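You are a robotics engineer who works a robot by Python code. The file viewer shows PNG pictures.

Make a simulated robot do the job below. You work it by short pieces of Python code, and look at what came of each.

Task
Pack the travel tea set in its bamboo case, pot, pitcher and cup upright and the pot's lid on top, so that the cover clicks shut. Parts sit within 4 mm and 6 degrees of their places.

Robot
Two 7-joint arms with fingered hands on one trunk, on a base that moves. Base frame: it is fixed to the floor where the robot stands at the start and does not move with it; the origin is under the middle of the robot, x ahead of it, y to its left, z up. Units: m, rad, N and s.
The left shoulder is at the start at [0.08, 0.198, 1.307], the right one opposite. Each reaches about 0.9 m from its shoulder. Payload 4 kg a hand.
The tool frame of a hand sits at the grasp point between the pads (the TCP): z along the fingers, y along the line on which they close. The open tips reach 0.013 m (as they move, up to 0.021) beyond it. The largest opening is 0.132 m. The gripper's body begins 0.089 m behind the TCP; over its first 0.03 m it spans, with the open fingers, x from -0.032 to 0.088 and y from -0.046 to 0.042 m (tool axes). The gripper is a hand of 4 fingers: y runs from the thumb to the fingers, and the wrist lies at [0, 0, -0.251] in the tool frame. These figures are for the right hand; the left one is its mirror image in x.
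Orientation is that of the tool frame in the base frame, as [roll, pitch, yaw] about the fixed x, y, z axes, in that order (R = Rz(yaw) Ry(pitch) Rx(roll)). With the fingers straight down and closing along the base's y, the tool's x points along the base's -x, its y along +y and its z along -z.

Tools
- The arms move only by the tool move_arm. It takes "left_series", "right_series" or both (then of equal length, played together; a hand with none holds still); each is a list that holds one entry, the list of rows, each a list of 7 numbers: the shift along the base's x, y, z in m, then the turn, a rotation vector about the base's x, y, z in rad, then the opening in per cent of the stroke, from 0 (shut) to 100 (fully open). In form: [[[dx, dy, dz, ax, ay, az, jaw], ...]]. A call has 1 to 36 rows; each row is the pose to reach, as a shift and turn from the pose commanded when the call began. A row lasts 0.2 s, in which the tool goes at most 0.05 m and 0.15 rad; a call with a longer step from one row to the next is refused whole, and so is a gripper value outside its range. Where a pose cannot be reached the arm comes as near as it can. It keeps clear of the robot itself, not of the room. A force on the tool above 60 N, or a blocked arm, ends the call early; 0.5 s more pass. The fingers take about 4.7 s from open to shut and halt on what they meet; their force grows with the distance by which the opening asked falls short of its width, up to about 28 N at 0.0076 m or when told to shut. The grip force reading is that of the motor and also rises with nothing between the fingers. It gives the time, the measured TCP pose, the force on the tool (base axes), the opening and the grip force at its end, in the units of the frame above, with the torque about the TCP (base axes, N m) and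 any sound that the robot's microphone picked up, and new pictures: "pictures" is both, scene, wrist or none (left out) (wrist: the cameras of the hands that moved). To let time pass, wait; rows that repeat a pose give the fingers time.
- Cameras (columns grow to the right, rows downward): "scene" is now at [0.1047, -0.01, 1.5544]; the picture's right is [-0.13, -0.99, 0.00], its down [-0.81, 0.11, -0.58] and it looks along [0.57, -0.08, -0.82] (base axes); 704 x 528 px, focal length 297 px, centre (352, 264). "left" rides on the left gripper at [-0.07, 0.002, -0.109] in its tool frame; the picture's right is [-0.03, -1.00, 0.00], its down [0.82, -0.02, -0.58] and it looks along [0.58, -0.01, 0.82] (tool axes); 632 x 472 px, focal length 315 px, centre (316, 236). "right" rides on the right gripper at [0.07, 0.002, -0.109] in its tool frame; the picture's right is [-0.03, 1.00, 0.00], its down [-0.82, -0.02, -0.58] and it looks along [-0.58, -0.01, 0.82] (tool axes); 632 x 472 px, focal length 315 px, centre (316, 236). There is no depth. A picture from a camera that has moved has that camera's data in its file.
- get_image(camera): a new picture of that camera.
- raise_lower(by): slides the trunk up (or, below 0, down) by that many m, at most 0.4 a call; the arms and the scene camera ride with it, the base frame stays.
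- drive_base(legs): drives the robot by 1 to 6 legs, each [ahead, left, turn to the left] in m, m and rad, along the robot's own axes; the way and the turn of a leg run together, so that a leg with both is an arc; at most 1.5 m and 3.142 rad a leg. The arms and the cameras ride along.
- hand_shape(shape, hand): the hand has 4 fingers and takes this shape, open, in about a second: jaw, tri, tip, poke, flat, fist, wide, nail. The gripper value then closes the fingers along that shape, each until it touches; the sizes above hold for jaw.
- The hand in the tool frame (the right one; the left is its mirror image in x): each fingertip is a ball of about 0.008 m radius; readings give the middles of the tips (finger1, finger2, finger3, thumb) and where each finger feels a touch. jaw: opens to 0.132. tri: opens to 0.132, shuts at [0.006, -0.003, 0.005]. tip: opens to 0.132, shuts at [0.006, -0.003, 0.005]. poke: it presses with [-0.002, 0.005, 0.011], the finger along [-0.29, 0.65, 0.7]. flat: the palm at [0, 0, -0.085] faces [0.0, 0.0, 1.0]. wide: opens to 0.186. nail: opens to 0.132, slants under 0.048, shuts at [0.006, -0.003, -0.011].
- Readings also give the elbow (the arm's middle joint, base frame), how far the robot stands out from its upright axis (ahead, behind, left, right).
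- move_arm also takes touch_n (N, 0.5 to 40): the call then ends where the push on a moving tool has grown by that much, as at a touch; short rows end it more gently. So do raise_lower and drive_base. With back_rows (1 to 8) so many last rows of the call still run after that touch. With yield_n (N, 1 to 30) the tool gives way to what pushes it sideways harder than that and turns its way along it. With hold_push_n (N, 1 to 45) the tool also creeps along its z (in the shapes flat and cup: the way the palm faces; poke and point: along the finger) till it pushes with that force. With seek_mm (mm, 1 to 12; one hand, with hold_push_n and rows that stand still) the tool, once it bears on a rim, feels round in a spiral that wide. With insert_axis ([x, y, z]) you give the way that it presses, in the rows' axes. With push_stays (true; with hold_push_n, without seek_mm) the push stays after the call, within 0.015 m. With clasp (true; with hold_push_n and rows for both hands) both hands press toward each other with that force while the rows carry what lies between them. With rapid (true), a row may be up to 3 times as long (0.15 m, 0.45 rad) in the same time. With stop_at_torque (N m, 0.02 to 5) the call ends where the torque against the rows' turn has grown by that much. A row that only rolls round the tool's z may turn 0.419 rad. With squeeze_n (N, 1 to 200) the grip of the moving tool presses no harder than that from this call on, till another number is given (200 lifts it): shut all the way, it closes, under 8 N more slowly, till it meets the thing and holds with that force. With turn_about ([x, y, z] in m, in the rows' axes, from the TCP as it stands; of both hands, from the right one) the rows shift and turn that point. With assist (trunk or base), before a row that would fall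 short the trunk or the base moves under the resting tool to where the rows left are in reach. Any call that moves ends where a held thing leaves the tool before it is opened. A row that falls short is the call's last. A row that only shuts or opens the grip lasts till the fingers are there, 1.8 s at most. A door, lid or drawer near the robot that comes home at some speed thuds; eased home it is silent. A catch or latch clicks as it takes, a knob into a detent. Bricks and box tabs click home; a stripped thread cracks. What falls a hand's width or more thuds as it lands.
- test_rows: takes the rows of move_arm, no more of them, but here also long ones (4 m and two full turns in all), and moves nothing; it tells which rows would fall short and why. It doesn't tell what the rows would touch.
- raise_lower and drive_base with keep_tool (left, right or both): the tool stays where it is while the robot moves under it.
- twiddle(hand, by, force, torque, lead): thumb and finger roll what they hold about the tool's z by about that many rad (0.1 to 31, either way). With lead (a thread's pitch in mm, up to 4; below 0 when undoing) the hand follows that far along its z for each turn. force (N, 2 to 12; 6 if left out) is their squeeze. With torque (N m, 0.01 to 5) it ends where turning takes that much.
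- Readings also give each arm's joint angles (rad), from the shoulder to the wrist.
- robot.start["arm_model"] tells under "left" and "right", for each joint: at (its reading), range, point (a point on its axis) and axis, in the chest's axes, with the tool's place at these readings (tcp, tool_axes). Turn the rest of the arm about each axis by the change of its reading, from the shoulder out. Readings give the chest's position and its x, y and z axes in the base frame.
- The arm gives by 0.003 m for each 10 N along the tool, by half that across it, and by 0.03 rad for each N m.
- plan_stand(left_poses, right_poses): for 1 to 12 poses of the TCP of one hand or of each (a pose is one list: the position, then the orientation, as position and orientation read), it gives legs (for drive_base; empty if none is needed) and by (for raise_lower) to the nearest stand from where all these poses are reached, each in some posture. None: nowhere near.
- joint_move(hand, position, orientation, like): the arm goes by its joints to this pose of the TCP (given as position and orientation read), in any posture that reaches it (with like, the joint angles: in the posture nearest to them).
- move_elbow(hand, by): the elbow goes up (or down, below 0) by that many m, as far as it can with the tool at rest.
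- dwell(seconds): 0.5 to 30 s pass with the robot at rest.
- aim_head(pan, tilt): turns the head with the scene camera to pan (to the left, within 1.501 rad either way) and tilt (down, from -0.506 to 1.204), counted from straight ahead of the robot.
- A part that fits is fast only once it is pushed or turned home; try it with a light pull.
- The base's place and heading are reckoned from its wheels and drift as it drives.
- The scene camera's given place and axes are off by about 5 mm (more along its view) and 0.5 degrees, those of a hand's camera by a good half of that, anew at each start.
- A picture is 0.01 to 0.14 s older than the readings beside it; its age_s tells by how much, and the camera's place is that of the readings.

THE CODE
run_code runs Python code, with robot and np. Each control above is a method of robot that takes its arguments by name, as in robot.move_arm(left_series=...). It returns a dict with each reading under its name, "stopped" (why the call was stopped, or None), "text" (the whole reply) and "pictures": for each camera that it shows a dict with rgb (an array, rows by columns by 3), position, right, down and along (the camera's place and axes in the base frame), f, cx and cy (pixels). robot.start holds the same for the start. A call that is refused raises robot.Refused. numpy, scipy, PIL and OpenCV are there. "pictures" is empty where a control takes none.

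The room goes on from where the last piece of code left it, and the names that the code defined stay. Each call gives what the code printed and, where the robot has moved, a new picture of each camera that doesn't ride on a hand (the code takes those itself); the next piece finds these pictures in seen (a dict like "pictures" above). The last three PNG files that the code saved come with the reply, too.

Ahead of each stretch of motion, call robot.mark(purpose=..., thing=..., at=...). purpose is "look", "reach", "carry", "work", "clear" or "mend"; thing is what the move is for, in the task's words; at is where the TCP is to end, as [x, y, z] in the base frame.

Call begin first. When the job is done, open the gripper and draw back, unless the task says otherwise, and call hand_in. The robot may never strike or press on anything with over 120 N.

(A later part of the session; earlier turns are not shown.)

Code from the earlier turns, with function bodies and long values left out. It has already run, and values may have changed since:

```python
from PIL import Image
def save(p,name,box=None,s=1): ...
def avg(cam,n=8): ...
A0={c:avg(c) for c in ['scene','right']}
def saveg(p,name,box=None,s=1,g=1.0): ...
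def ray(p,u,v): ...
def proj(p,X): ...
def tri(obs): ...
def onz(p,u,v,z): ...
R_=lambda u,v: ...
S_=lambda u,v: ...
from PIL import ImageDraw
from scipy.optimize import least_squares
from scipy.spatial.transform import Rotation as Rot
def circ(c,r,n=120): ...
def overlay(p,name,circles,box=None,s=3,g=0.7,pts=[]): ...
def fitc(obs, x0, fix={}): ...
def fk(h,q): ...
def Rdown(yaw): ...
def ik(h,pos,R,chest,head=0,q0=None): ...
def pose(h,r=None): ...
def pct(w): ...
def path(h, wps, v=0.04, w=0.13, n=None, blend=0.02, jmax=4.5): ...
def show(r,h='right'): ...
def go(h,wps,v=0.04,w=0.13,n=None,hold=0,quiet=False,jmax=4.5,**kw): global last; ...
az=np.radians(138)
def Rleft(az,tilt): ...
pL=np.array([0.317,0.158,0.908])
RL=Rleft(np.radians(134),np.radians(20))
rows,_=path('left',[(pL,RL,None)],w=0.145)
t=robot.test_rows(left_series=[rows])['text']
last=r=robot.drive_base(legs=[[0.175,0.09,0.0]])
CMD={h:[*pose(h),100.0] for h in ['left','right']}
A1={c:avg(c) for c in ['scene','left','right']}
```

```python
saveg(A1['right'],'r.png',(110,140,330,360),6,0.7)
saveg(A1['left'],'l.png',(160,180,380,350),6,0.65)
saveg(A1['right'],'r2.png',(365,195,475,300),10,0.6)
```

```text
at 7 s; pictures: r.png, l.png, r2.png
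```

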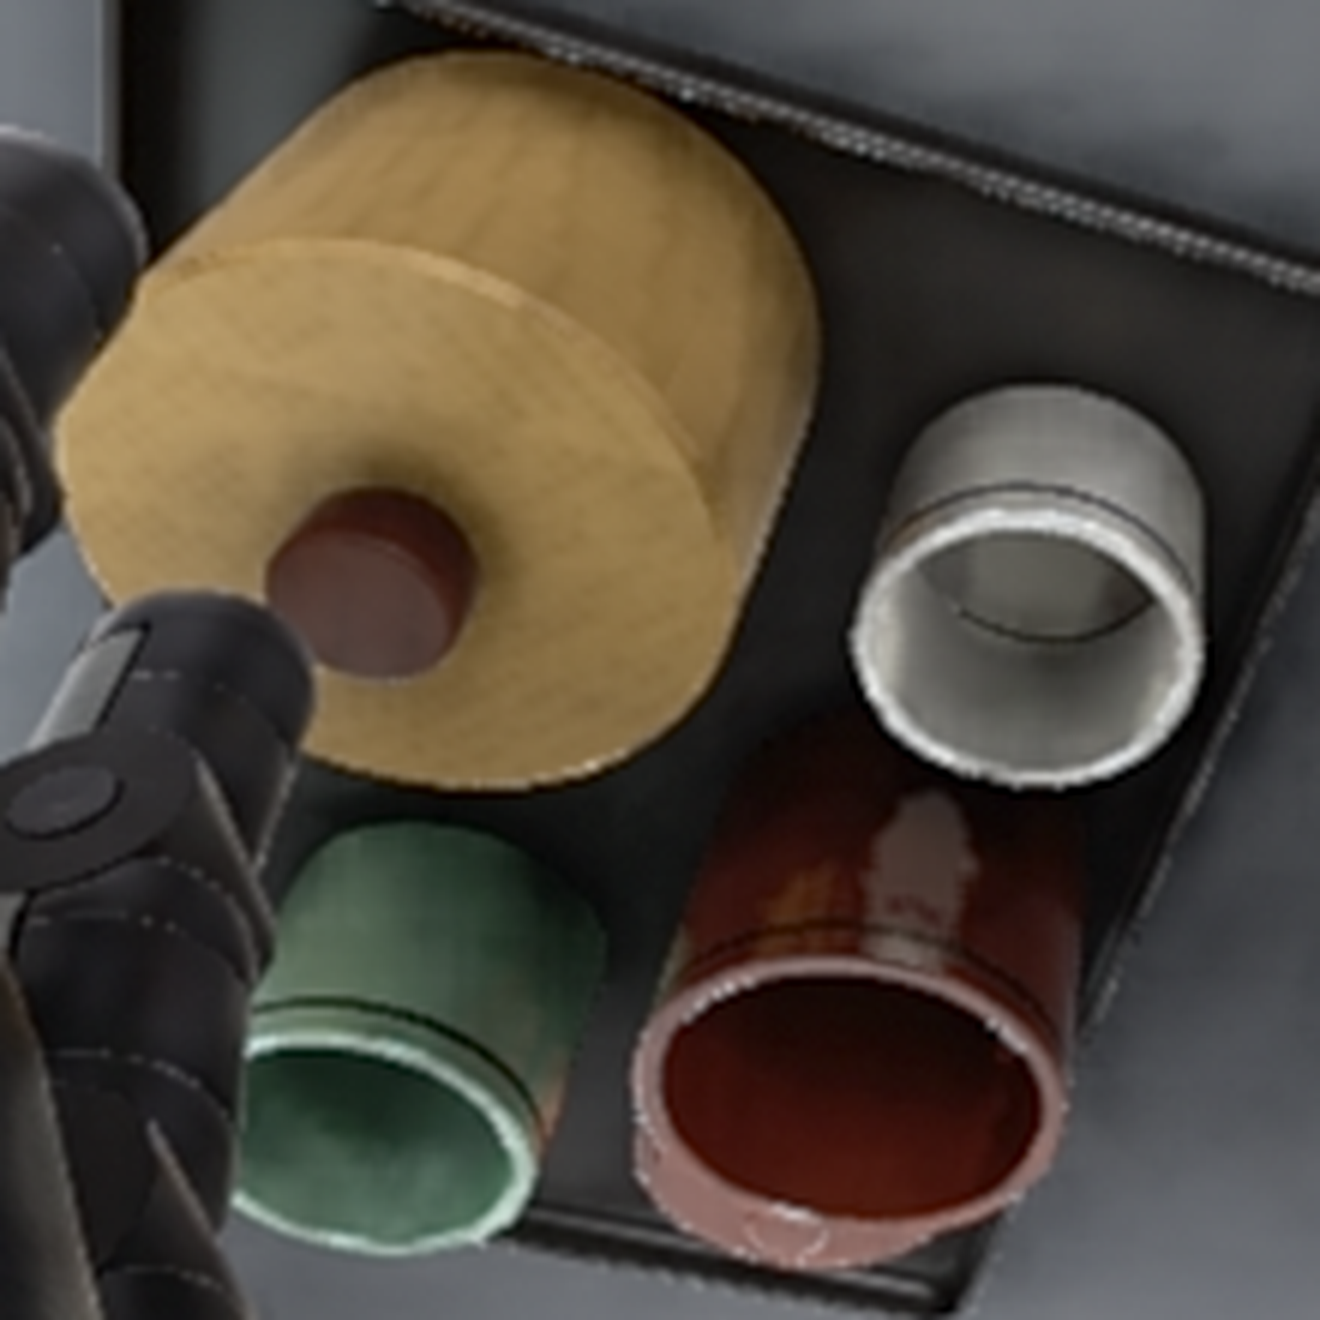

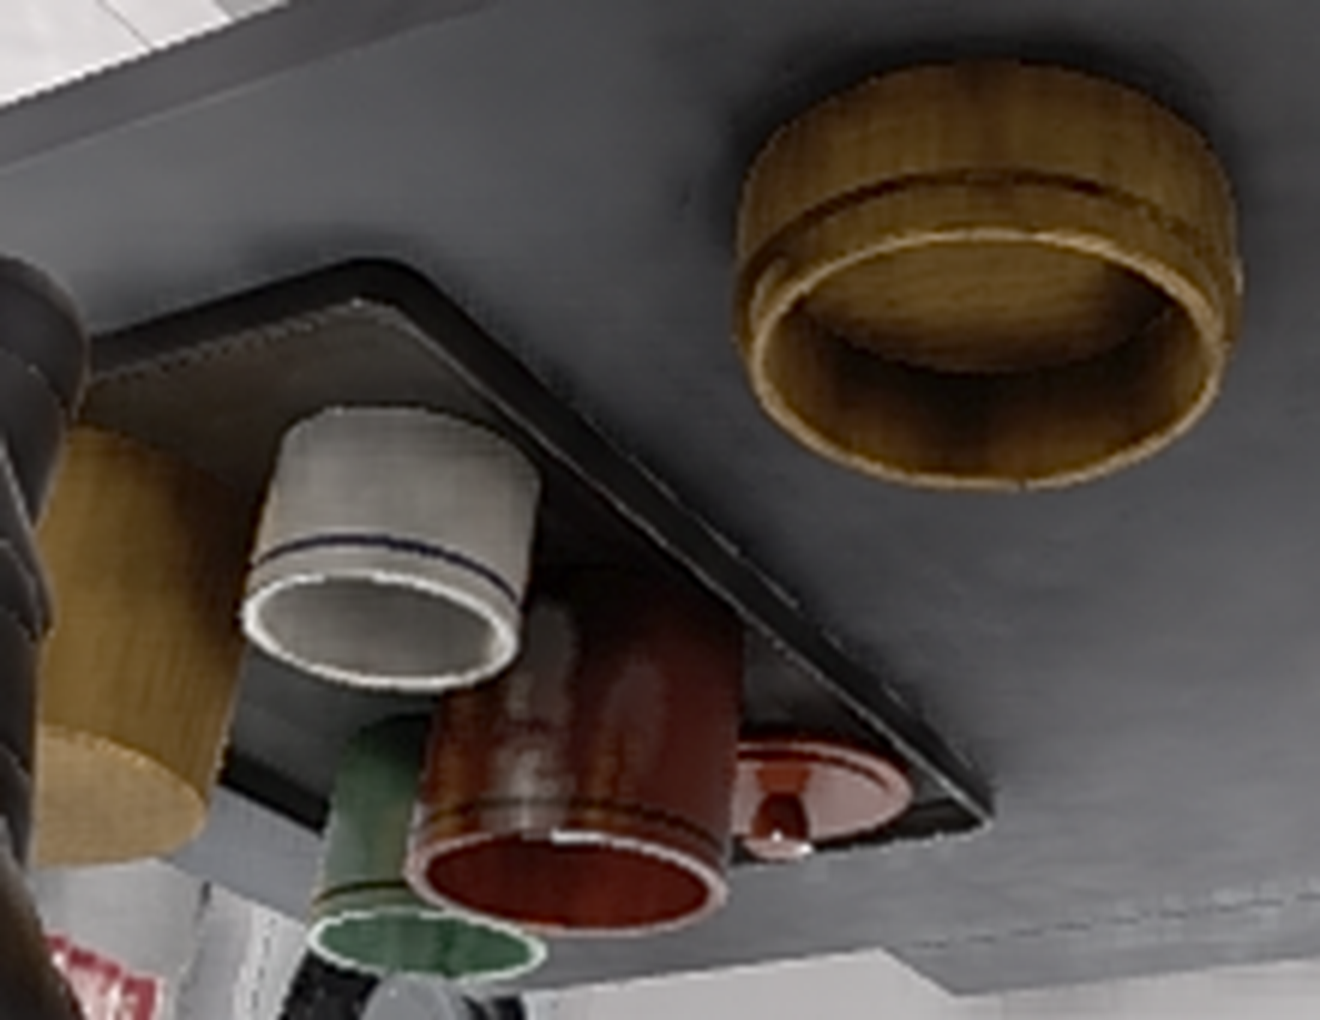

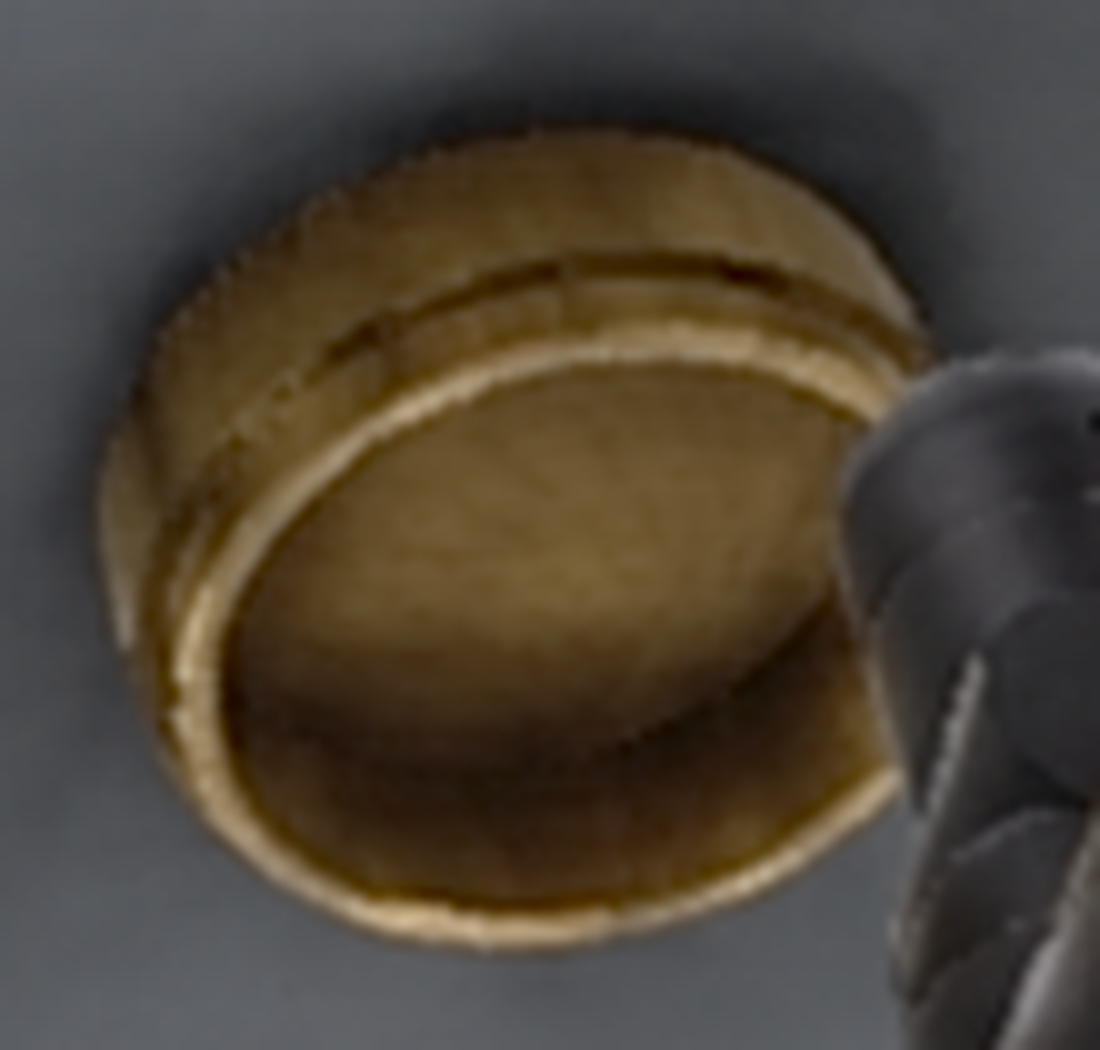

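```python
def pts(p,box,s,L): return [(p,box[0]+u/s,box[1]+v/s) for u,v in L]
R1=lambda L:pts(A1['right'],(110,140),6,L);L1=lambda L:pts(A1['left'],(160,180),6,L);R2=lambda L:pts(A1['right'],(365,195),10,L)
F={}
F['cup_o']=fitc(R1([(848,640),(1205,655),(1020,503),(1035,788),(900,738),(1160,745),(895,548),(1150,553)])+L1([(241,615),(522,640),(370,569),(410,692)]),[.61,-.054,.796,.031])
F['cup_i']=fitc(R1([(872,640),(1180,655),(1020,528),(1035,770),(920,560),(1135,570)])+L1([(258,615),(503,640),(370,582),(410,679)]),[.61,-.054,.796,.028])
F['pot_o']=fitc(R1([(632,1075),(1067,1105),(840,953),(1000,1205),(700,985),(1000,1005)])+L1([(406,868),(728,890),(565,831),(580,936)]),[.69,-.094,.83,.04])
F['pot_i']=fitc(R1([(661,1080),(1043,1105),(840,976),(870,1219),(720,1175),(1000,1183),(715,1003),(985,1020)])+L1([(425,872),(708,890),(565,841),(580,927)]),[.69,-.094,.83,.04])
F['pit_o']=fitc(R1([(537,1165),(330,1031),(390,1254),(250,1210),(480,1085),(500,1230)])+L1([(307,936),(548,953),(430,982)]),[.71,-.2,.82,.036])
F['pit_i']=fitc(R1([(513,1165),(330,1049),(390,1239),(250,1192),(470,1098),(490,1217)])+L1([(320,938),(535,953),(430,975)]),[.71,-.2,.82,.036])
F['cov']=fitc(R1([(55,450),(310,238),(520,290),(665,420),(733,600),(500,792),(660,735),(320,758),(100,590),(160,278)])+L1([(206,810),(60,727),(60,864),(150,755),(160,855)]),[.56,-.14,.83,.05])
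F['bas_o']=fitc(R2([(173,700),(680,320),(510,953),(280,875),(890,810),(300,470),(880,375)])+L1([(748,365),(1227,345),(985,227),(1000,492),(830,455),(1160,443)]),[.64,.1,.79,.047])
F['bas_i']=fitc(R2([(220,690),(680,362),(510,912),(300,850),(890,770),(330,490),(860,415)])+L1([(767,365),(1207,350),(985,241),(1000,478),(840,443),(1150,432)]),[.64,.1,.79,.047])
F['knob']=fitc(R1([(266,590),(447,615),(350,530),(375,681)])+pts(A0['right'],(200,250),4,[(315,430),(404,432),(360,462)]),[.56,-.14,.85,.012])
for k,v in F.items(): print(k,v)
def fitz(obs,c,r,z0=0.75):
    return fitc(obs,[0,0,z0,0],{0:c[0],1:c[1],3:r})[0][2]
for k,a,b in [('cup_o',R1([(1040,384),(950,410),(1150,425)]),L1([(390,406),(470,420)])),('cup_i',R1([(1045,640),(980,625),(1120,620)]),None),('pit_o',R1([(420,821),(530,855),(340,840)]),L1([(400,715)])),('pot_o',R1([(800,720)]),L1([(600,565)])),('cov',R1([(490,51),(650,95),(770,205),(380,70)]),L1([(90,428),(200,465)])),('bas_i',R2([(520,775),(750,685)]),L1([(1000,373),(880,350),(1120,338)]))]:
    c=F[k][0];print(k,'bottom',fitz(a,c,c[3]),fitz(b,c,c[3]) if b else None)
c=F['bas_o'][0]
for rr in (0.049,0.05,0.051):
    print(rr,'base bottom',fitz(R2([(580,125),(300,220),(780,170)]),c,rr),fitz(L1([(985,57),(820,105),(1150,100)]),c,rr),'shoulder',fitz(R2([(630,250),(350,325)]),c,rr),fitz(L1([(985,170),(830,208),(1140,200)]),c,rr))
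print('lid knob top',tri([L1([(780,846)])[0],R1([(785,1236)])[0],S_(718,135)]))
print('lid',fitc(L1([(912,790),(780,745),(850,757),(850,830)])+R1([(637,1160),(700,1240),(830,1267),(920,1245)])+[S_(*q) for q in [(628,160),(815,170),(722,98),(780,220)]],[.8,-.13,.76,.04]))
```

```text
cup_o (array([ 0.617 , -0.058 ,  0.7892,  0.0327]), np.float64(0.0009227391632869059))
cup_i (array([ 0.6168, -0.0582,  0.7889,  0.0275]), np.float64(0.0014980025298140809))
pot_o (array([ 0.7054, -0.098 ,  0.8188,  0.0422]), np.float64(0.0014453699567213462))
pot_i (array([ 0.7065, -0.0984,  0.8184,  0.0369]), np.float64(0.0019732313317293118))
pit_o (array([ 0.7338, -0.211 ,  0.8057,  0.0372]), np.float64(0.0017447164657559847))
pit_i (array([ 0.7347, -0.2117,  0.8046,  0.0325]), np.float64(0.002248926787865243))
cov (array([ 0.5717, -0.1522,  0.8158,  0.0518]), np.float64(0.00150375603773787))
bas_o (array([0.6483, 0.1081, 0.7764, 0.0475]), np.float64(0.0016506991062678572))
bas_i (array([0.6481, 0.1084, 0.7762, 0.0426]), np.float64(0.0015744866167778989))
knob (array([ 0.5644, -0.1453,  0.8445,  0.0132]), np.float64(0.000775079195389498))
cup_o bottom 0.7484840991381396 0.7458373927578507
cup_i bottom 0.749872656762832 None
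pit_o bottom 0.7456367427306861 0.7414149098916739
pot_o bottom 0.747134884395675 0.7439893872590326
cov bottom 0.7375666740555052 0.7408149916840842
bas_i bottom 0.7517104531061963 0.7471696646030156
0.049 base bottom 0.7375562998972482 0.7370202029165865 shoulder 0.7639663191171576 0.764765728180911
0.05 base bottom 0.7393172625084985 0.7381574610760596 shoulder 0.7654339176029478 0.765734072606186
0.051 base bottom 0.7410801172371079 0.73928643485113 shoulder 0.766896145084676 0.7666964795232036
lid knob top (array([ 0.806 , -0.1335,  0.774 ]), [0.0019328985795626357, 0.004293418834675162, 0.002594490599502773])
lid (array([ 0.8054, -0.1346,  0.7552,  0.0428]), np.float64(0.0030075080900133526))
at 7 s; pictures: none, as the robot has not moved
```

```python
robot.mark(purpose='reach',thing='pot',at=[0.70,-0.096,0.806])
r=go('right',[((0.655,-0.07,0.905),Rdown(np.radians(-32)),pct(0.115))])
A2={c:avg(c) for c in ['scene','left','right']}
saveg(A2['left'],'l.png',None,2,0.8);saveg(A2['right'],'r.png',None,2,0.7)
print({k:v for k,v in A2['right'].items() if k!='rgb'})
print({k:v for k,v in A1['left'].items() if k!='rgb'})
print({k:v for k,v in A2['left'].items() if k!='rgb'})
```

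```text
stopped None | t 9.0
  right_position [0.6528, -0.0711, 0.9068]
  right_orientation [-3.14, 0.002, 2.588]
  right_ft_force [-0.7, -0.9, -0.5]
  right_moment [0.02, 0.01, 0.02]
  right_width 0.1133
  right_grasp_force 0.2
  right_shape jaw
  right_fingertips [[0.0181, 0.0649, 0.0049], [-0.0184, 0.0652, 0.0048], [-0.0177, -0.0651, 0.0053], [0.0179, -0.066, 0.0052]]
  right_joint angles [-0.094, -0.328, 1.274, 1.025, 2.089, 2.585, 1.171]
  right joints allow a turn about the tool's z of [1.92, -4.363]
  robot x, y, heading [0.1783, 0.0867, 0.007]
  chest position [0.1759, 0.0883, 1.301]
{'position': array([ 0.5933, -0.0316,  1.0138]), 'right': array([ 0.5476,  0.8368, -0.0002]), 'down': array([ 0.6824, -0.4464,  0.5788]), 'along': array([ 0.4842, -0.3171, -0.8155]), 'f': 315.1, 'cx': 316.0, 'cy': 236.0, 'age_s': 0.019}
{'position': array([0.4177, 0.3205, 0.9859]), 'right': array([ 0.7002,  0.7139, -0.0082]), 'down': array([ 0.4133, -0.3959,  0.8201]), 'along': array([ 0.5822, -0.5776, -0.5722]), 'f': 315.1, 'cx': 316.0, 'cy': 236.0, 'age_s': 0.016}
{'position': array([0.4188, 0.3197, 0.9868]), 'right': array([ 0.7008,  0.7134, -0.0068]), 'down': array([ 0.4128, -0.3977,  0.8195]), 'along': array([ 0.5818, -0.577 , -0.5732]), 'f': 315.1, 'cx': 316.0, 'cy': 236.0, 'age_s': 0.035}
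at 9 s; pictures: scene, l.png, r.png
```

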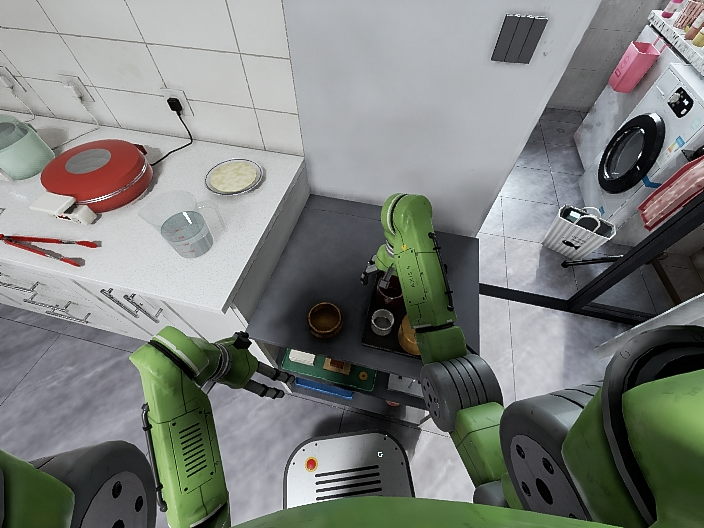

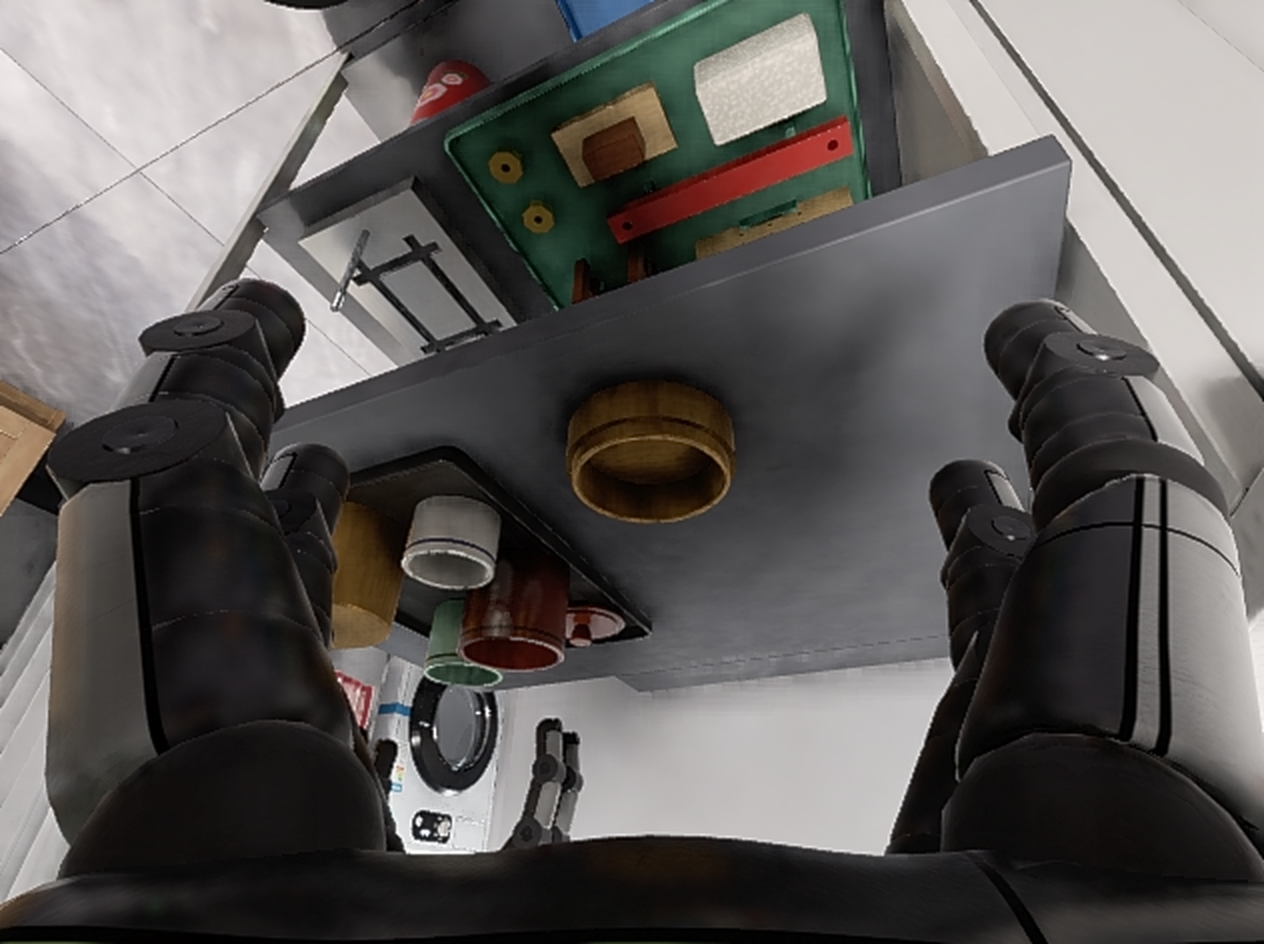

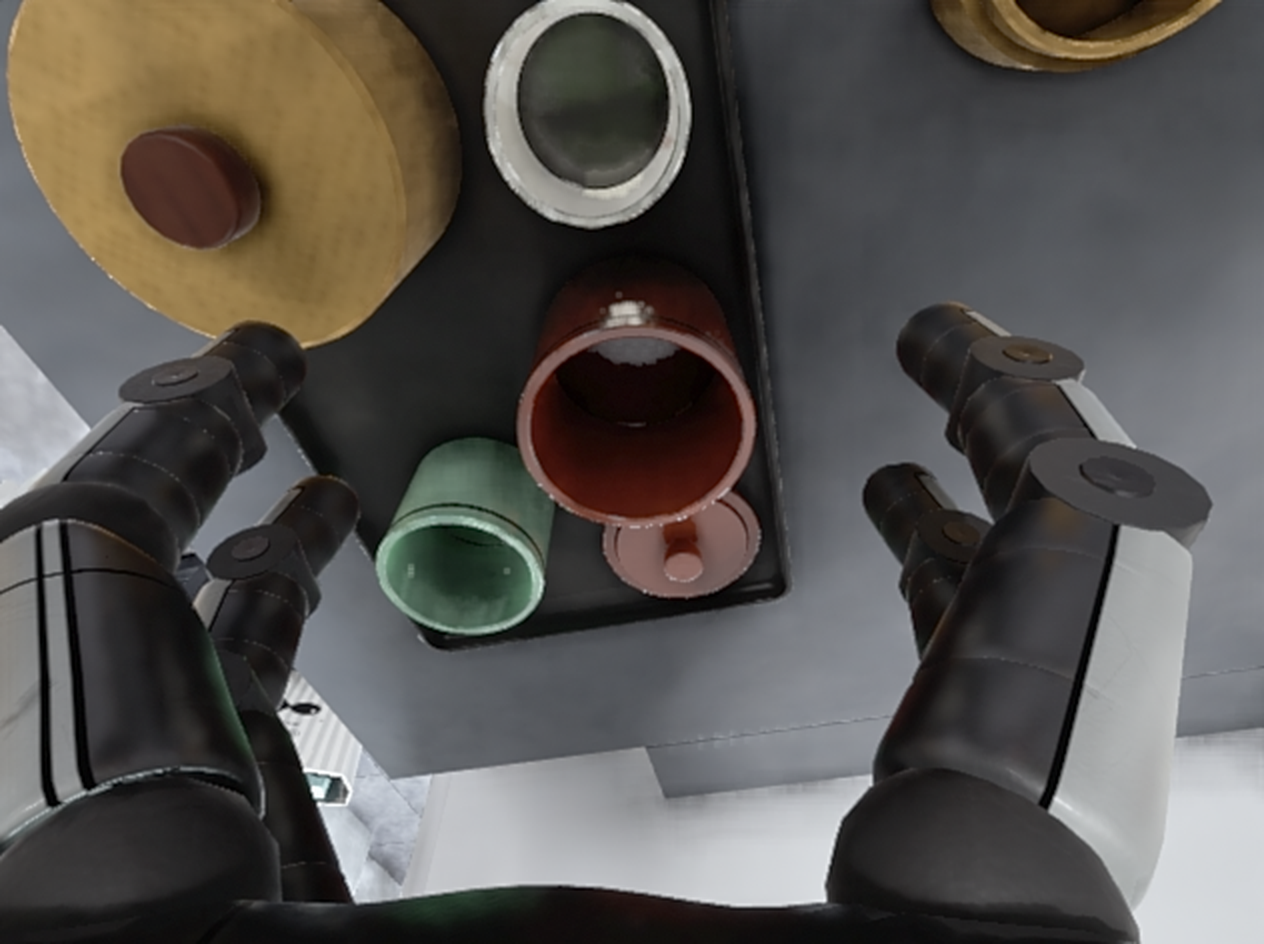

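```python
saveg(A2['right'],'r.png',(180,120,400,330),6,0.65)
saveg(A2['right'],'r2.png',(0,0,360,190),4,0.7)
saveg(A2['left'],'l.png',(180,270,340,430),8,0.6)
```

```text
at 9 s; pictures: r.png, r2.png, l.png
```

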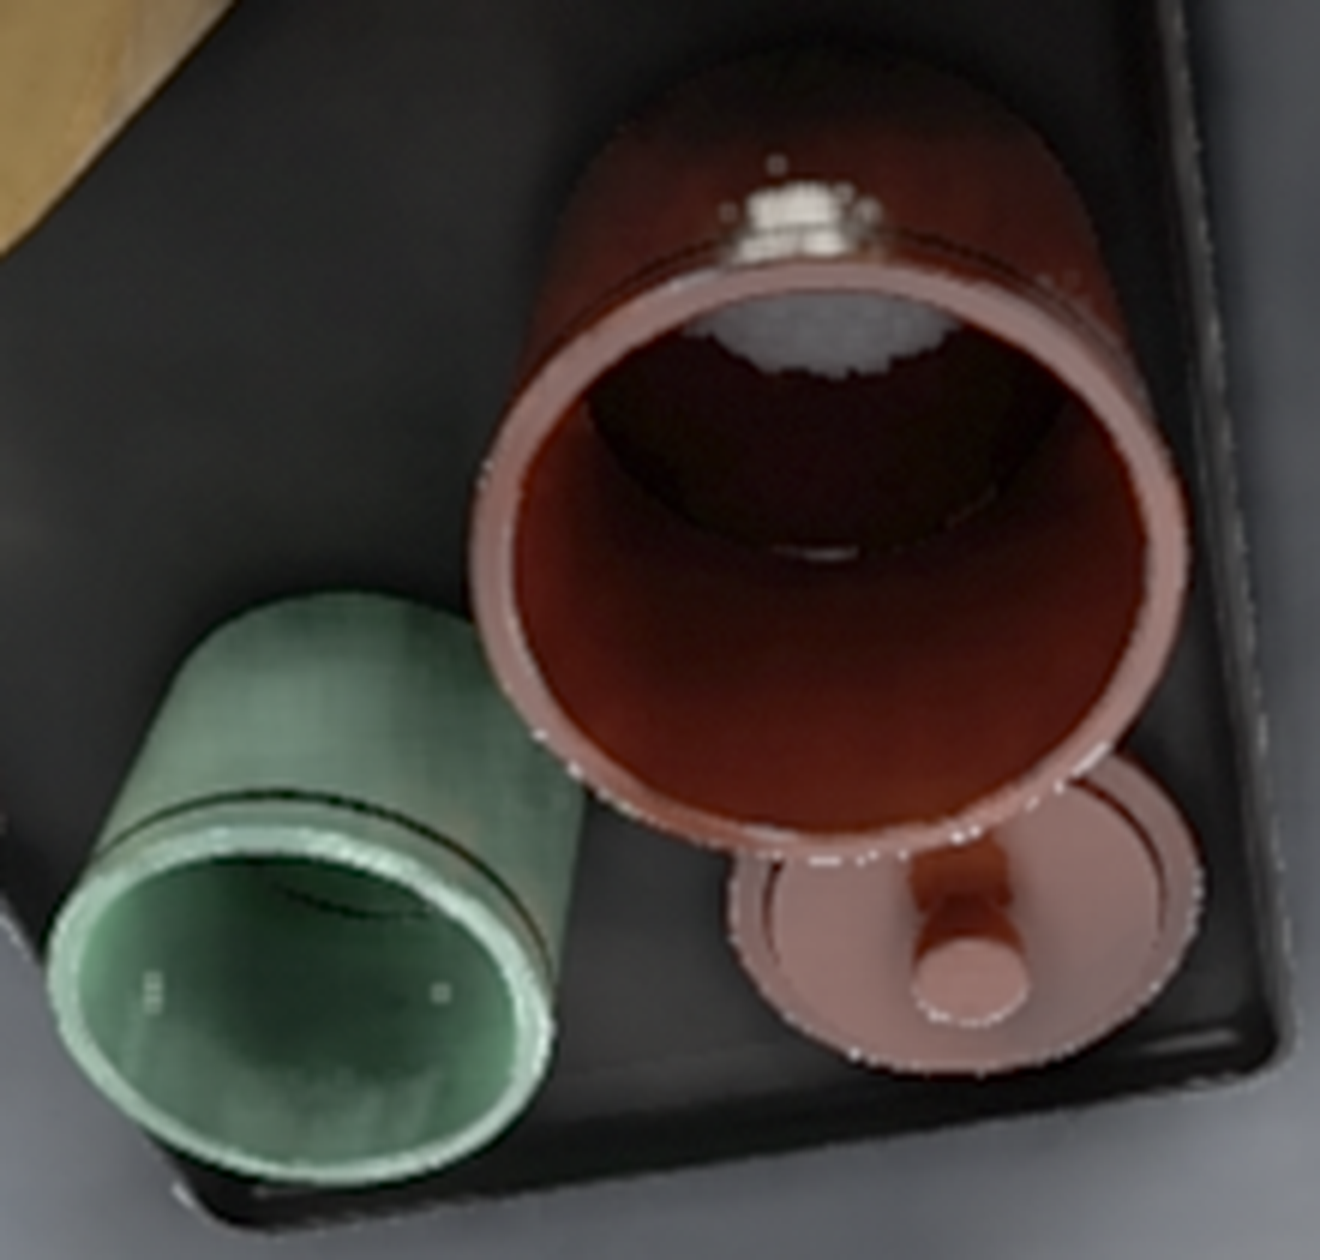

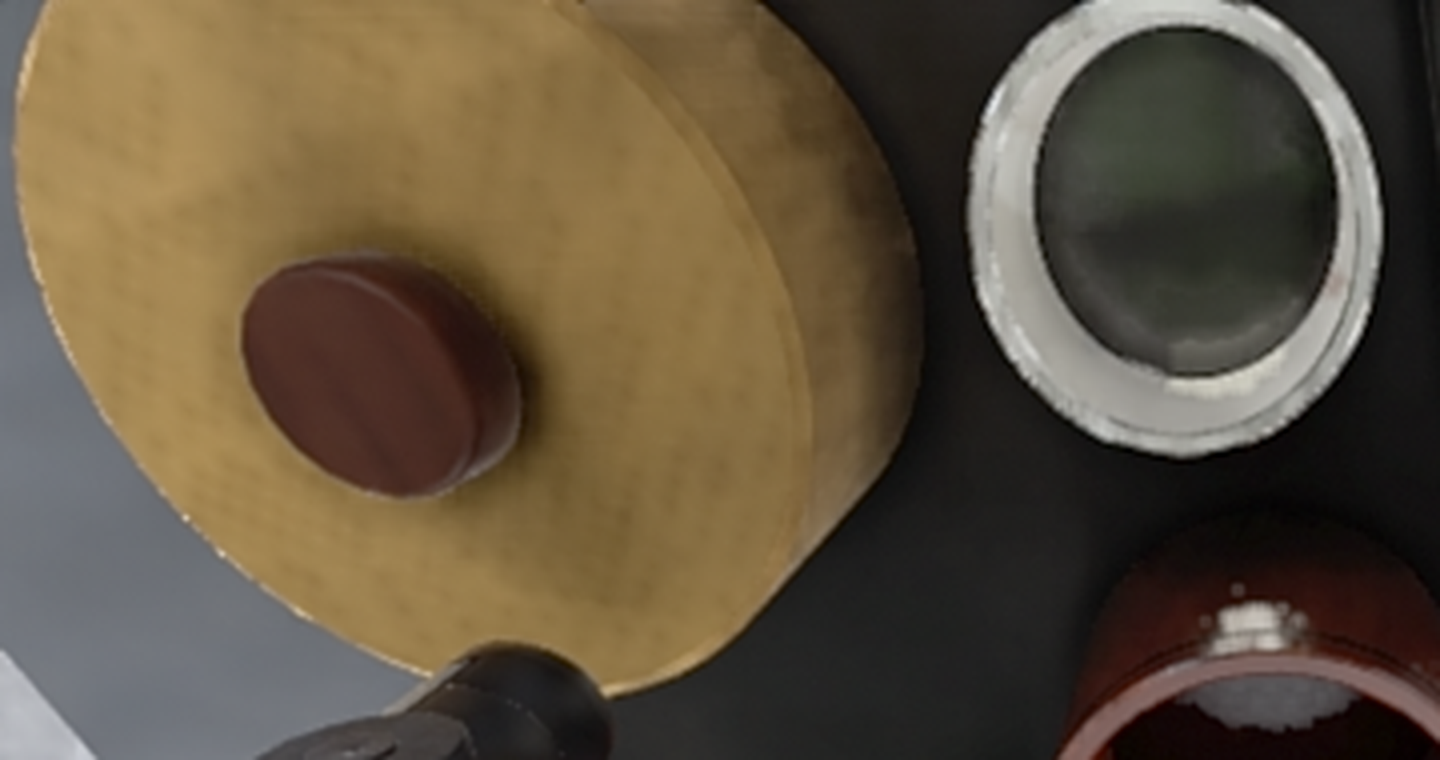

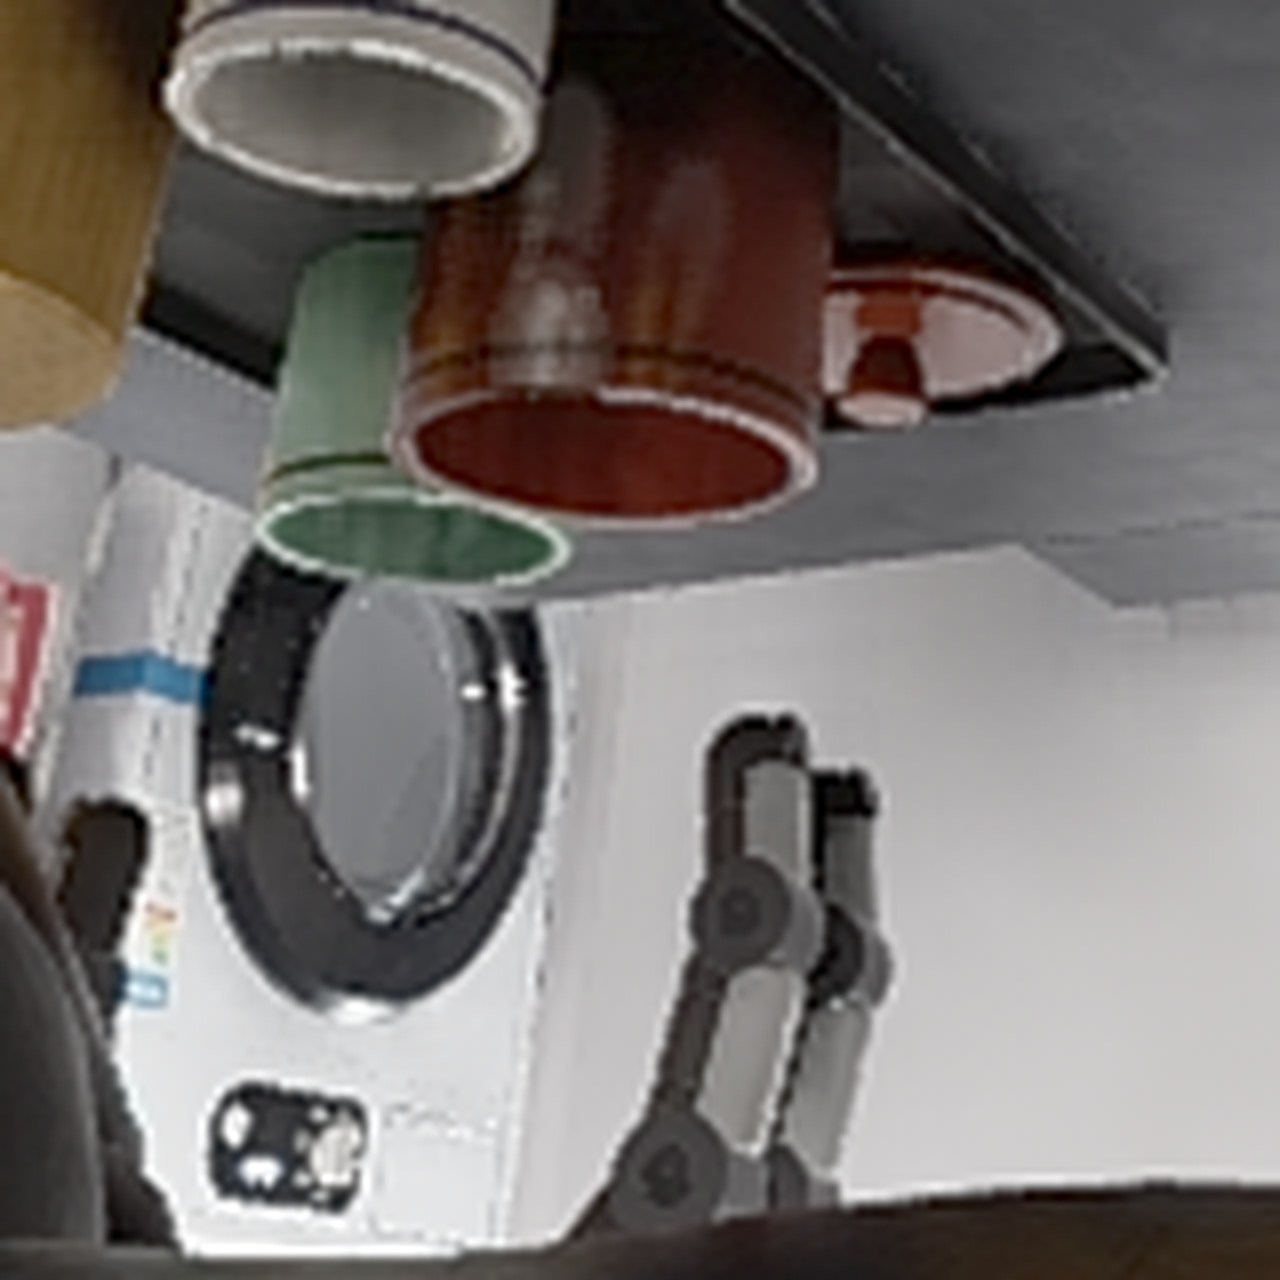

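```python
V={'s0':(A0['scene'],'scene',1),'r0':(A0['right'],'right',1),'l1':(A1['left'],'left',0),'r1':(A1['right'],'right',0),'r2':(A2['right'],'right',0)}
OB=[]  # (view, object, circle, uv array)
def add(view,box,s,obj,c,L): OB.append((view,obj,c,np.array(L,float)/s+np.array(box)))
a=lambda *x:add('r0',(200,250),4,*x)
a('cup','o',[(542,388),(724,385),(633,332),(630,446),(570,348),(700,425),(565,425),(700,350)]);a('pot','o',[(412,603),(635,598),(523,543),(523,659)]);a('pit','o',[(151,604),(340,608),(245,555),(245,657)])
a('cov','o',[(199,375),(528,380),(362,277),(365,483),(240,310),(490,315),(245,447),(485,448)]);a('cov','k',[(315,430),(404,432),(360,462)]);a('cov','b',[(375,104),(290,124),(470,128)])
a=lambda *x:add('s0',(270,210),8,*x)
a('cup','o',[(510,492),(675,490),(592,420),(592,560)]);a('pot','o',[(563,265),(772,265),(667,184),(667,348)]);a('pit','o',[(828,210),(1010,214),(915,141),(920,283)]);a('bas','o',[(63,495),(307,480),(185,386),(180,590)]);a('lid','o',[(628,160),(815,170),(722,98)])
a=lambda *x:add('r1',(110,140),6,*x)
a('cup','o',[(848,640),(1205,655),(1020,503),(1035,788),(900,738),(1160,745),(895,548),(1150,553)]);a('cup','i',[(872,640),(1180,655),(1020,528),(1035,770),(920,560),(1135,570)])
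a('pot','o',[(632,1075),(1067,1105),(840,953),(1000,1205),(700,985),(1000,1005)]);a('pot','i',[(661,1080),(1043,1105),(840,976),(870,1219),(720,1175),(1000,1183),(715,1003),(985,1020)])
a('pit','o',[(537,1165),(330,1031),(390,1254),(250,1210),(480,1085),(500,1230)]);a('pit','i',[(513,1165),(330,1049),(390,1239),(250,1192),(470,1098),(490,1217)])
a('cov','o',[(55,450),(310,238),(520,290),(665,420),(733,600),(500,792),(660,735),(320,758),(100,590),(160,278)]);a('cov','k',[(266,590),(447,615),(350,530),(375,681)])
a('cup','b',[(1040,384),(950,410),(1150,425)]);a('cup','f',[(1045,640),(980,625),(1120,620)]);a('pit','b',[(420,821),(530,855),(340,840)]);a('cov','b',[(490,51),(650,95),(770,205),(380,70)]);a('lid','o',[(637,1160),(700,1240),(830,1267),(920,1245)])
a=lambda *x:add('r1',(365,195),10,*x)
a('bas','o',[(173,700),(680,320),(510,953),(280,875),(890,810),(300,470),(880,375)]);a('bas','i',[(220,690),(680,362),(510,912),(300,850),(890,770),(330,490),(860,415)]);a('bas','f',[(520,775),(750,685)]);a('bas','B',[(580,125),(300,220),(780,170),(100,500)]);a('bas','S',[(630,250),(350,325)])
a=lambda *x:add('l1',(160,180),6,*x)
a('cup','o',[(241,615),(522,640),(370,569),(410,692)]);a('cup','i',[(258,615),(503,640),(370,582),(410,679)]);a('pot','o',[(406,868),(728,890),(565,831),(580,936)]);a('pot','i',[(425,872),(708,890),(565,841),(580,927)]);a('pit','o',[(307,936),(548,953),(430,982)])
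a('cov','o',[(206,810),(60,727),(60,864),(150,755),(160,855)]);a('bas','o',[(748,365),(1227,345),(985,227),(1000,492),(830,455),(1160,443)]);a('bas','i',[(767,365),(1207,350),(985,241),(1000,478),(840,443),(1150,432)])
a('cup','b',[(390,406),(470,420)]);a('cov','b',[(90,428),(200,465)]);a('bas','f',[(1000,373),(880,350),(1120,338)]);a('bas','B',[(985,57),(820,105),(1150,100)]);a('bas','S',[(985,170),(830,208),(1140,200),(731,310),(1243,290)]);a('lid','o',[(912,790),(850,833)]);a('lid','k',[(748,846),(811,848),(780,859)])
a=lambda *x:add('r2',(180,120),6,*x)
a('pot','o',[(472,555),(1188,555),(830,256),(830,862),(560,760),(1110,752),(570,345),(1090,345)]);a('pot','i',[(512,560),(1148,555),(830,289),(830,832),(590,745),(1070,742),(600,380),(1060,368)]);a('pot','f',[(830,558),(650,490),(995,495)]);a('pot','b',[(828,35),(625,128)])
a('pit','o',[(47,970),(556,1030),(270,822),(345,1186),(130,1110),(480,1150),(130,857),(480,895)]);a('pit','i',[(78,975),(520,1030),(275,850),(340,1165),(150,1100),(470,1127)]);a('pit','b',[(340,591),(230,620),(450,613)]);a('pit','f',[(380,916),(300,898)])
a('lid','o',[(727,905),(1205,895),(965,1076),(800,1020),(1130,1022),(1150,775)]);a('lid','d',[(773,910),(1160,900),(1110,800)]);a('lid','k',[(913,980),(1028,980),(970,937),(970,1024)])
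a=lambda *x:add('r2',(0,0),4,*x)
a('cov','o',[(14,150),(45,310),(185,520),(300,615),(620,697),(735,640),(812,450),(780,270),(670,85),(45,10)]);a('cov','b',[(922,320),(880,150),(790,30)]);a('cov','k',[(240,340),(310,262),(400,300),(475,420),(400,498),(290,450)])
a('cup','o',[(967,210),(1385,230),(1185,459),(1040,395),(1315,400),(1020,55),(1320,60)]);a('cup','f',[(1036,190),(1338,205),(1175,25),(1200,378),(1080,320),(1300,325)])
add('r2',(0,0),2,'bas','o',[(1080,56),(1020,35),(1170,38)])
PT=[('tfr',[('r0',237/1.5,623/1.5),('s0',250+945/5,190+88/5)]),
    ('tnr',[('r0',259/1.5,305/1.5),('r1',5/2,38/2)]),
    ('tnl',[('r1',1217/2,459/2),('l1',1070/2,160/2)]),
    ('nut',[('r0',541/1.5,282/1.5),('s0',250+427/5,190+724/5),('r1',640/2,221/2),('l1',504/2,168/2)]),
    ('wallc',[('r1',377/2,772/2),('r2',644/2,747/2),('l1',160+880/6,180+949/6),('r0',369/1.5,645/1.5)])]
def corr(p,d,k=None):
    # d: 6 = shift, turn in camera axes
    M=np.array([p['right'],p['down'],p['along']],float).T
    U,_,Vt=np.linalg.svd(M);M=U@Vt
    M2=M@Rot.from_rotvec(d[3:6]).as_matrix()
    q=dict(p);q['position']=p['position']+M@d[:3];q['right'],q['down'],q['along']=M2.T
    return q
def rays(p,uv,k1=0,fs=0):
    n=(np.atleast_2d(uv)-[p['cx'],p['cy']])/(p['f']*(1+fs));n=n*(1+k1*(n**2).sum(1,keepdims=True))
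    return p['along']+n[:,:1]*p['right']+n[:,1:]*p['down']
def cres(p,uv,c,k1=0,fs=0):
    def g(uv):
        d=rays(p,uv,k1,fs);X=p['position']+d*((c[2]-p['position'][2])/d[:,2:]);return np.linalg.norm(X[:,:2]-c[:2],axis=1)-c[3]
    g0=g(uv);return g0/np.hypot(g(uv+[.5,0])-g0,g(uv+[0,.5])-g0)*.5
G={'cup':dict(x=.615,y=-.058,z=.79,ro=.032,ri=.028,zf=.75),'pot':dict(x=.70,y=-.097,z=.82,ro=.042,ri=.038,zf=.75),'pit':dict(x=.73,y=-.208,z=.81,ro=.037,ri=.033,zf=.75),
   'cov':dict(x=.568,y=-.15,z=.82,ro=.051,zk=.84,rk=.013),'bas':dict(x=.646,y=.107,z=.78,ro=.047,ri=.043,zf=.75,zB=.74,zS=.767,rS=.051),'lid':dict(x=.806,y=-.134,z=.755,ro=.042,zd=.758,rd=.035,zk=.774,rk=.009),'tray':dict(z=.746)}
def getc(G,o,c):
    g=G[o]
    z,r={'o':('z','ro'),'i':('z','ri'),'b':(None,'ro'),'f':('zf','ri'),'k':('zk','rk'),'B':('zB','rS'),'S':('zS','rS'),'d':('zd','rd')}[c]
    return np.array([g['x'],g['y'],G['tray']['z'] if z is None else g[z],g[r]])
def BA(kp=1e-6,fp=1e-6):
    keys=[(o,k) for o in G for k in G[o]];vs=list(V);cams=['scene','left','right']
    x0=np.r_[[G[o][k] for o,k in keys],np.zeros(8*3+6*len(vs)+3),np.concatenate([tri([(V[v][0],u,w) for v,u,w in ob])[0] for n,ob in PT])]
    def un(x):
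        g={o:{} for o in G}
        for (o,k),v in zip(keys,x): g[o][k]=v
        i=len(keys);mc={c:x[i+8*j:i+8*j+8] for j,c in enumerate(cams)};i+=24
        mv={v:x[i+6*j:i+6*j+6] for j,v in enumerate(vs)};i+=6*len(vs);od=x[i:i+3];P=x[i+3:].reshape(-1,3)
        ps={}
        for v in vs:
            p,c,o=V[v];q=corr(p,mc[c][:6]+mv[v])
            if o:
                R=Rot.from_euler('z',od[2]).as_matrix()
                for k in ['position','right','down','along']: q[k]=R@q[k]
                q['position']=q['position']+[od[0],od[1],0]
            ps[v]=q
        return g,mc,mv,od,P,ps
    def f(x):
        g,mc,mv,od,P,ps=un(x);res=[]
        for v,o,c,uv in OB: res.append(cres(ps[v],uv,getc(g,o,c),*mc[V[v][1]][6:])/0.4)
        for (n,ob),X in zip(PT,P):
            for v,u,w in ob:
                d=rays(ps[v],[u,w],*mc[V[v][1]][6:])[0];e=X-ps[v]['position'];e=e/(e@ps[v]['along'])-d
                res.append(np.array([e@ps[v]['right'],e@ps[v]['down']])*ps[v]['f']/0.7)
        for c in cams:
            s=1 if c=='scene' else .6
            res.append(mc[c]/np.r_[s*.004,s*.004,s*.006,[s*.007]*3,kp,fp])
        for v in vs: res.append(mv[v]/np.r_[[.0007]*3,[.0012]*3])
        res.append(od/[.004,.004,.008])
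        return np.concatenate(res)
    r=least_squares(f,x0,x_scale=1e-3,loss='soft_l1',f_scale=2)
    g,mc,mv,od,P,ps=un(r.x);print('cost',r.cost,len(r.fun))
    for o in g: print(o,{k:round(float(v),4) for k,v in g[o].items()})
    for c in mc: print(c,mc[c])
    print('od',od);print(P)
    return g,mc,ps
g1,mc1,ps1=BA()
g2,mc2,ps2=BA(0.05,0.01)
```

```text
cost 206.9135399049486 371
cup {'x': 0.6093, 'y': -0.0516, 'z': 0.7964, 'ro': 0.0309, 'ri': 0.0267, 'zf': 0.756}
pot {'x': 0.6945, 'y': -0.0899, 'z': 0.8255, 'ro': 0.041, 'ri': 0.0363, 'zf': 0.7581}
pit {'x': 0.7207, 'y': -0.1981, 'z': 0.8129, 'ro': 0.0362, 'ri': 0.0315, 'zf': 0.7567}
cov {'x': 0.5638, 'y': -0.1399, 'z': 0.8249, 'ro': 0.05, 'zk': 0.8428, 'rk': 0.0135}
bas {'x': 0.6412, 'y': 0.1086, 'z': 0.7822, 'ro': 0.0464, 'ri': 0.0416, 'zf': 0.7549, 'zB': 0.7483, 'zS': 0.7742, 'rS': 0.0506}
lid {'x': 0.7974, 'y': -0.1283, 'z': 0.7602, 'ro': 0.0417, 'zd': 0.7609, 'rd': 0.0339, 'zk': 0.7785, 'rk': 0.0099}
tray {'z': 0.7538}
scene [-0.0004 -0.0023 -0.0029 -0.0032 -0.0017 -0.0084 -0.     -0.    ]
left [-0.0019  0.002   0.0015 -0.0009 -0.0028 -0.0051 -0.      0.    ]
right [ 0.0058 -0.0016  0.0035  0.0009 -0.0037  0.0013  0.      0.    ]
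od [ 0.0015 -0.0026  0.0047]
[[ 0.8927 -0.4412  0.7482]
 [ 0.4027 -0.267   0.7495]
 [ 0.6325  0.3447  0.7403]
 [ 0.5621 -0.0062  0.4057]
 [ 0.9759 -0.2672  0.7402]]
cost 194.0075595024637 371
cup {'x': 0.6099, 'y': -0.0521, 'z': 0.7963, 'ro': 0.0308, 'ri': 0.0266, 'zf': 0.7562}
pot {'x': 0.6946, 'y': -0.0903, 'z': 0.8252, 'ro': 0.0407, 'ri': 0.0361, 'zf': 0.7586}
pit {'x': 0.7206, 'y': -0.1977, 'z': 0.8127, 'ro': 0.036, 'ri': 0.0313, 'zf': 0.7569}
cov {'x': 0.5641, 'y': -0.1397, 'z': 0.825, 'ro': 0.05, 'zk': 0.8426, 'rk': 0.0135}
bas {'x': 0.6414, 'y': 0.1074, 'z': 0.7826, 'ro': 0.046, 'ri': 0.0414, 'zf': 0.7556, 'zB': 0.7489, 'zS': 0.7746, 'rS': 0.0503}
lid {'x': 0.7971, 'y': -0.1286, 'z': 0.7603, 'ro': 0.0414, 'zd': 0.761, 'rd': 0.0336, 'zk': 0.7784, 'rk': 0.0098}
tray {'z': 0.7543}
scene [-0.0003 -0.0019 -0.0007 -0.0032 -0.0011 -0.0071 -0.0295  0.0013]
left [-0.0024  0.0023 -0.0007 -0.0029 -0.0031 -0.0035  0.0138  0.0158]
right [ 0.0052 -0.0019  0.0042 -0.0011 -0.003   0.0024  0.0085  0.0062]
od [ 0.0023 -0.0025  0.0052]
[[ 0.8884 -0.4379  0.7507]
 [ 0.4023 -0.2644  0.7533]
 [ 0.6332  0.3444  0.7407]
 [ 0.5638 -0.0067  0.4091]
 [ 0.9745 -0.2668  0.7405]]
at 9 s; pictures: none, as the robot has not moved
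```

```python
def tipsW(r,h='right'):
    p,R=pose(h,r);return p+np.array(r[h+'_fingertips'])@R.T
tw=tipsW(last)
print(proj(A2['right'],tw)*2);print(proj(ps1['r2'],tw)*2)
im=Image.fromarray((255*(A2['right']['rgb']/255)**0.6).astype('uint8')).crop((80,130,520,300));im=im.resize((im.width*3,im.height*3),Image.BICUBIC);d=ImageDraw.Draw(im)
for p,col in [(A2['right'],(255,0,0)),(ps1['r2'],(0,255,255))]:
    for X in tw:
        e=X-p['position'];e/=np.linalg.norm(e);a1=np.cross(e,[0,0,1]);a1/=np.linalg.norm(a1);a2=np.cross(e,a1)
        for t in np.linspace(0,6.28,50):
            q=(proj(p,X+.008*(np.cos(t)*a1+np.sin(t)*a2))-[80,130])*3;d.ellipse([q[0]-1,q[1]-1,q[0]+1,q[1]+1],fill=col)
im.save('r.png')
print((proj(A2['left'],tw)-[180,270])*8,(proj(corr(A2['left'],mc1['left']),tw)-[180,270])*8)
for v,o,c,uv in OB:
    e=cres(ps1[v],uv,getc(g1,o,c))
    if np.abs(e).max()>0.8: print(v,o,c,np.round(e,1))
```

```text
[[964.4104 353.9185]
 [920.9043 503.5835]
 [347.2557 511.8948]
 [290.4167 370.5707]]
[[946.0782 357.5852]
 [904.8082 510.9386]
 [316.6183 520.3846]
 [252.302  376.454 ]]
[[727.2712 806.8875]
 [803.6281 856.6379]
 [ 84.5027 882.9317]
 [-38.9652 840.5924]] [[740.2496 792.6299]
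 [815.7644 843.6286]
 [ 94.8782 865.8159]
 [-27.965  822.0808]]
r0 cup o [ 0.6 -0.1  0.5  0.5  1.1  0.4 -0.4 -0.4]
r0 pit o [-0.4  0.7  1.2  0.4]
r0 cov o [ 0.   0.3 -0.2  1.2 -0.7  0.4  0.7 -0. ]
r0 cov b [ 0.3 -0.2  0.9]
s0 bas o [-0.2  1.   0.4  0.6]
r1 cup o [0.6 0.6 0.8 0.3 0.2 0.2 0.1 0.3]
r1 pit i [-0.1 -0.8 -0.4 -0.7 -0.3  0.3]
r1 cov o [-0.2  0.   0.1 -1.6 -0.4  0.5 -0.  -0.2  0.1 -0.7]
r1 cov k [-0.8 -0.9  0.8 -0.5]
r1 pit b [-0.1 -0.9 -0.6]
r1 cov b [0.9 0.9 0.2 0.8]
r1 bas o [ 0.9  0.3  0.4 -0.5  0.2 -0.5 -0.2]
r1 bas i [ 0.4 -0.1 -0.9 -0.1  0.6 -0.3 -0.3]
r1 bas S [0.  0.9]
l1 cov o [-0.4  0.2 -0.2  0.8 -0.2]
l1 bas o [ 0.2 -0.1 -0.8  0.3 -0.3 -1. ]
l1 bas i [ 1.1  0.7 -0.3 -0.1 -0.4 -0.8]
l1 cov b [0.8 1.2]
l1 bas S [ 0.2 -0.8 -0.2 -0.1  0.1]
r2 pot o [-0.1 -0.1 -1.  -0.   0.2  0.6  0.1 -0.1]
r2 pot i [ 0.1  0.1  0.6 -0.3  0.5  0.3 -0.3  1. ]
r2 pot b [ 1.3 -0.5]
r2 pit i [ 1.  -0.4  0.2  0.3 -0.1  0.2]
r2 lid o [ 0.2  0.1  0.3 -1.1  0.3 -0. ]
r2 cov o [-0.4  0.5 -0.1 -0.2  0.6  0.5 -0.5 -0.1  0.6 -1.1]
r2 cov b [-1.1 -0.1  0. ]
r2 cov k [-0.   0.7 -0.5  0.  -0.   1. ]
r2 cup f [-0.1 -0.8  0.3 -0.2 -0.4 -0.4]
r2 bas o [-1.2  0.3  0.5]
at 9 s; pictures: r.png
```

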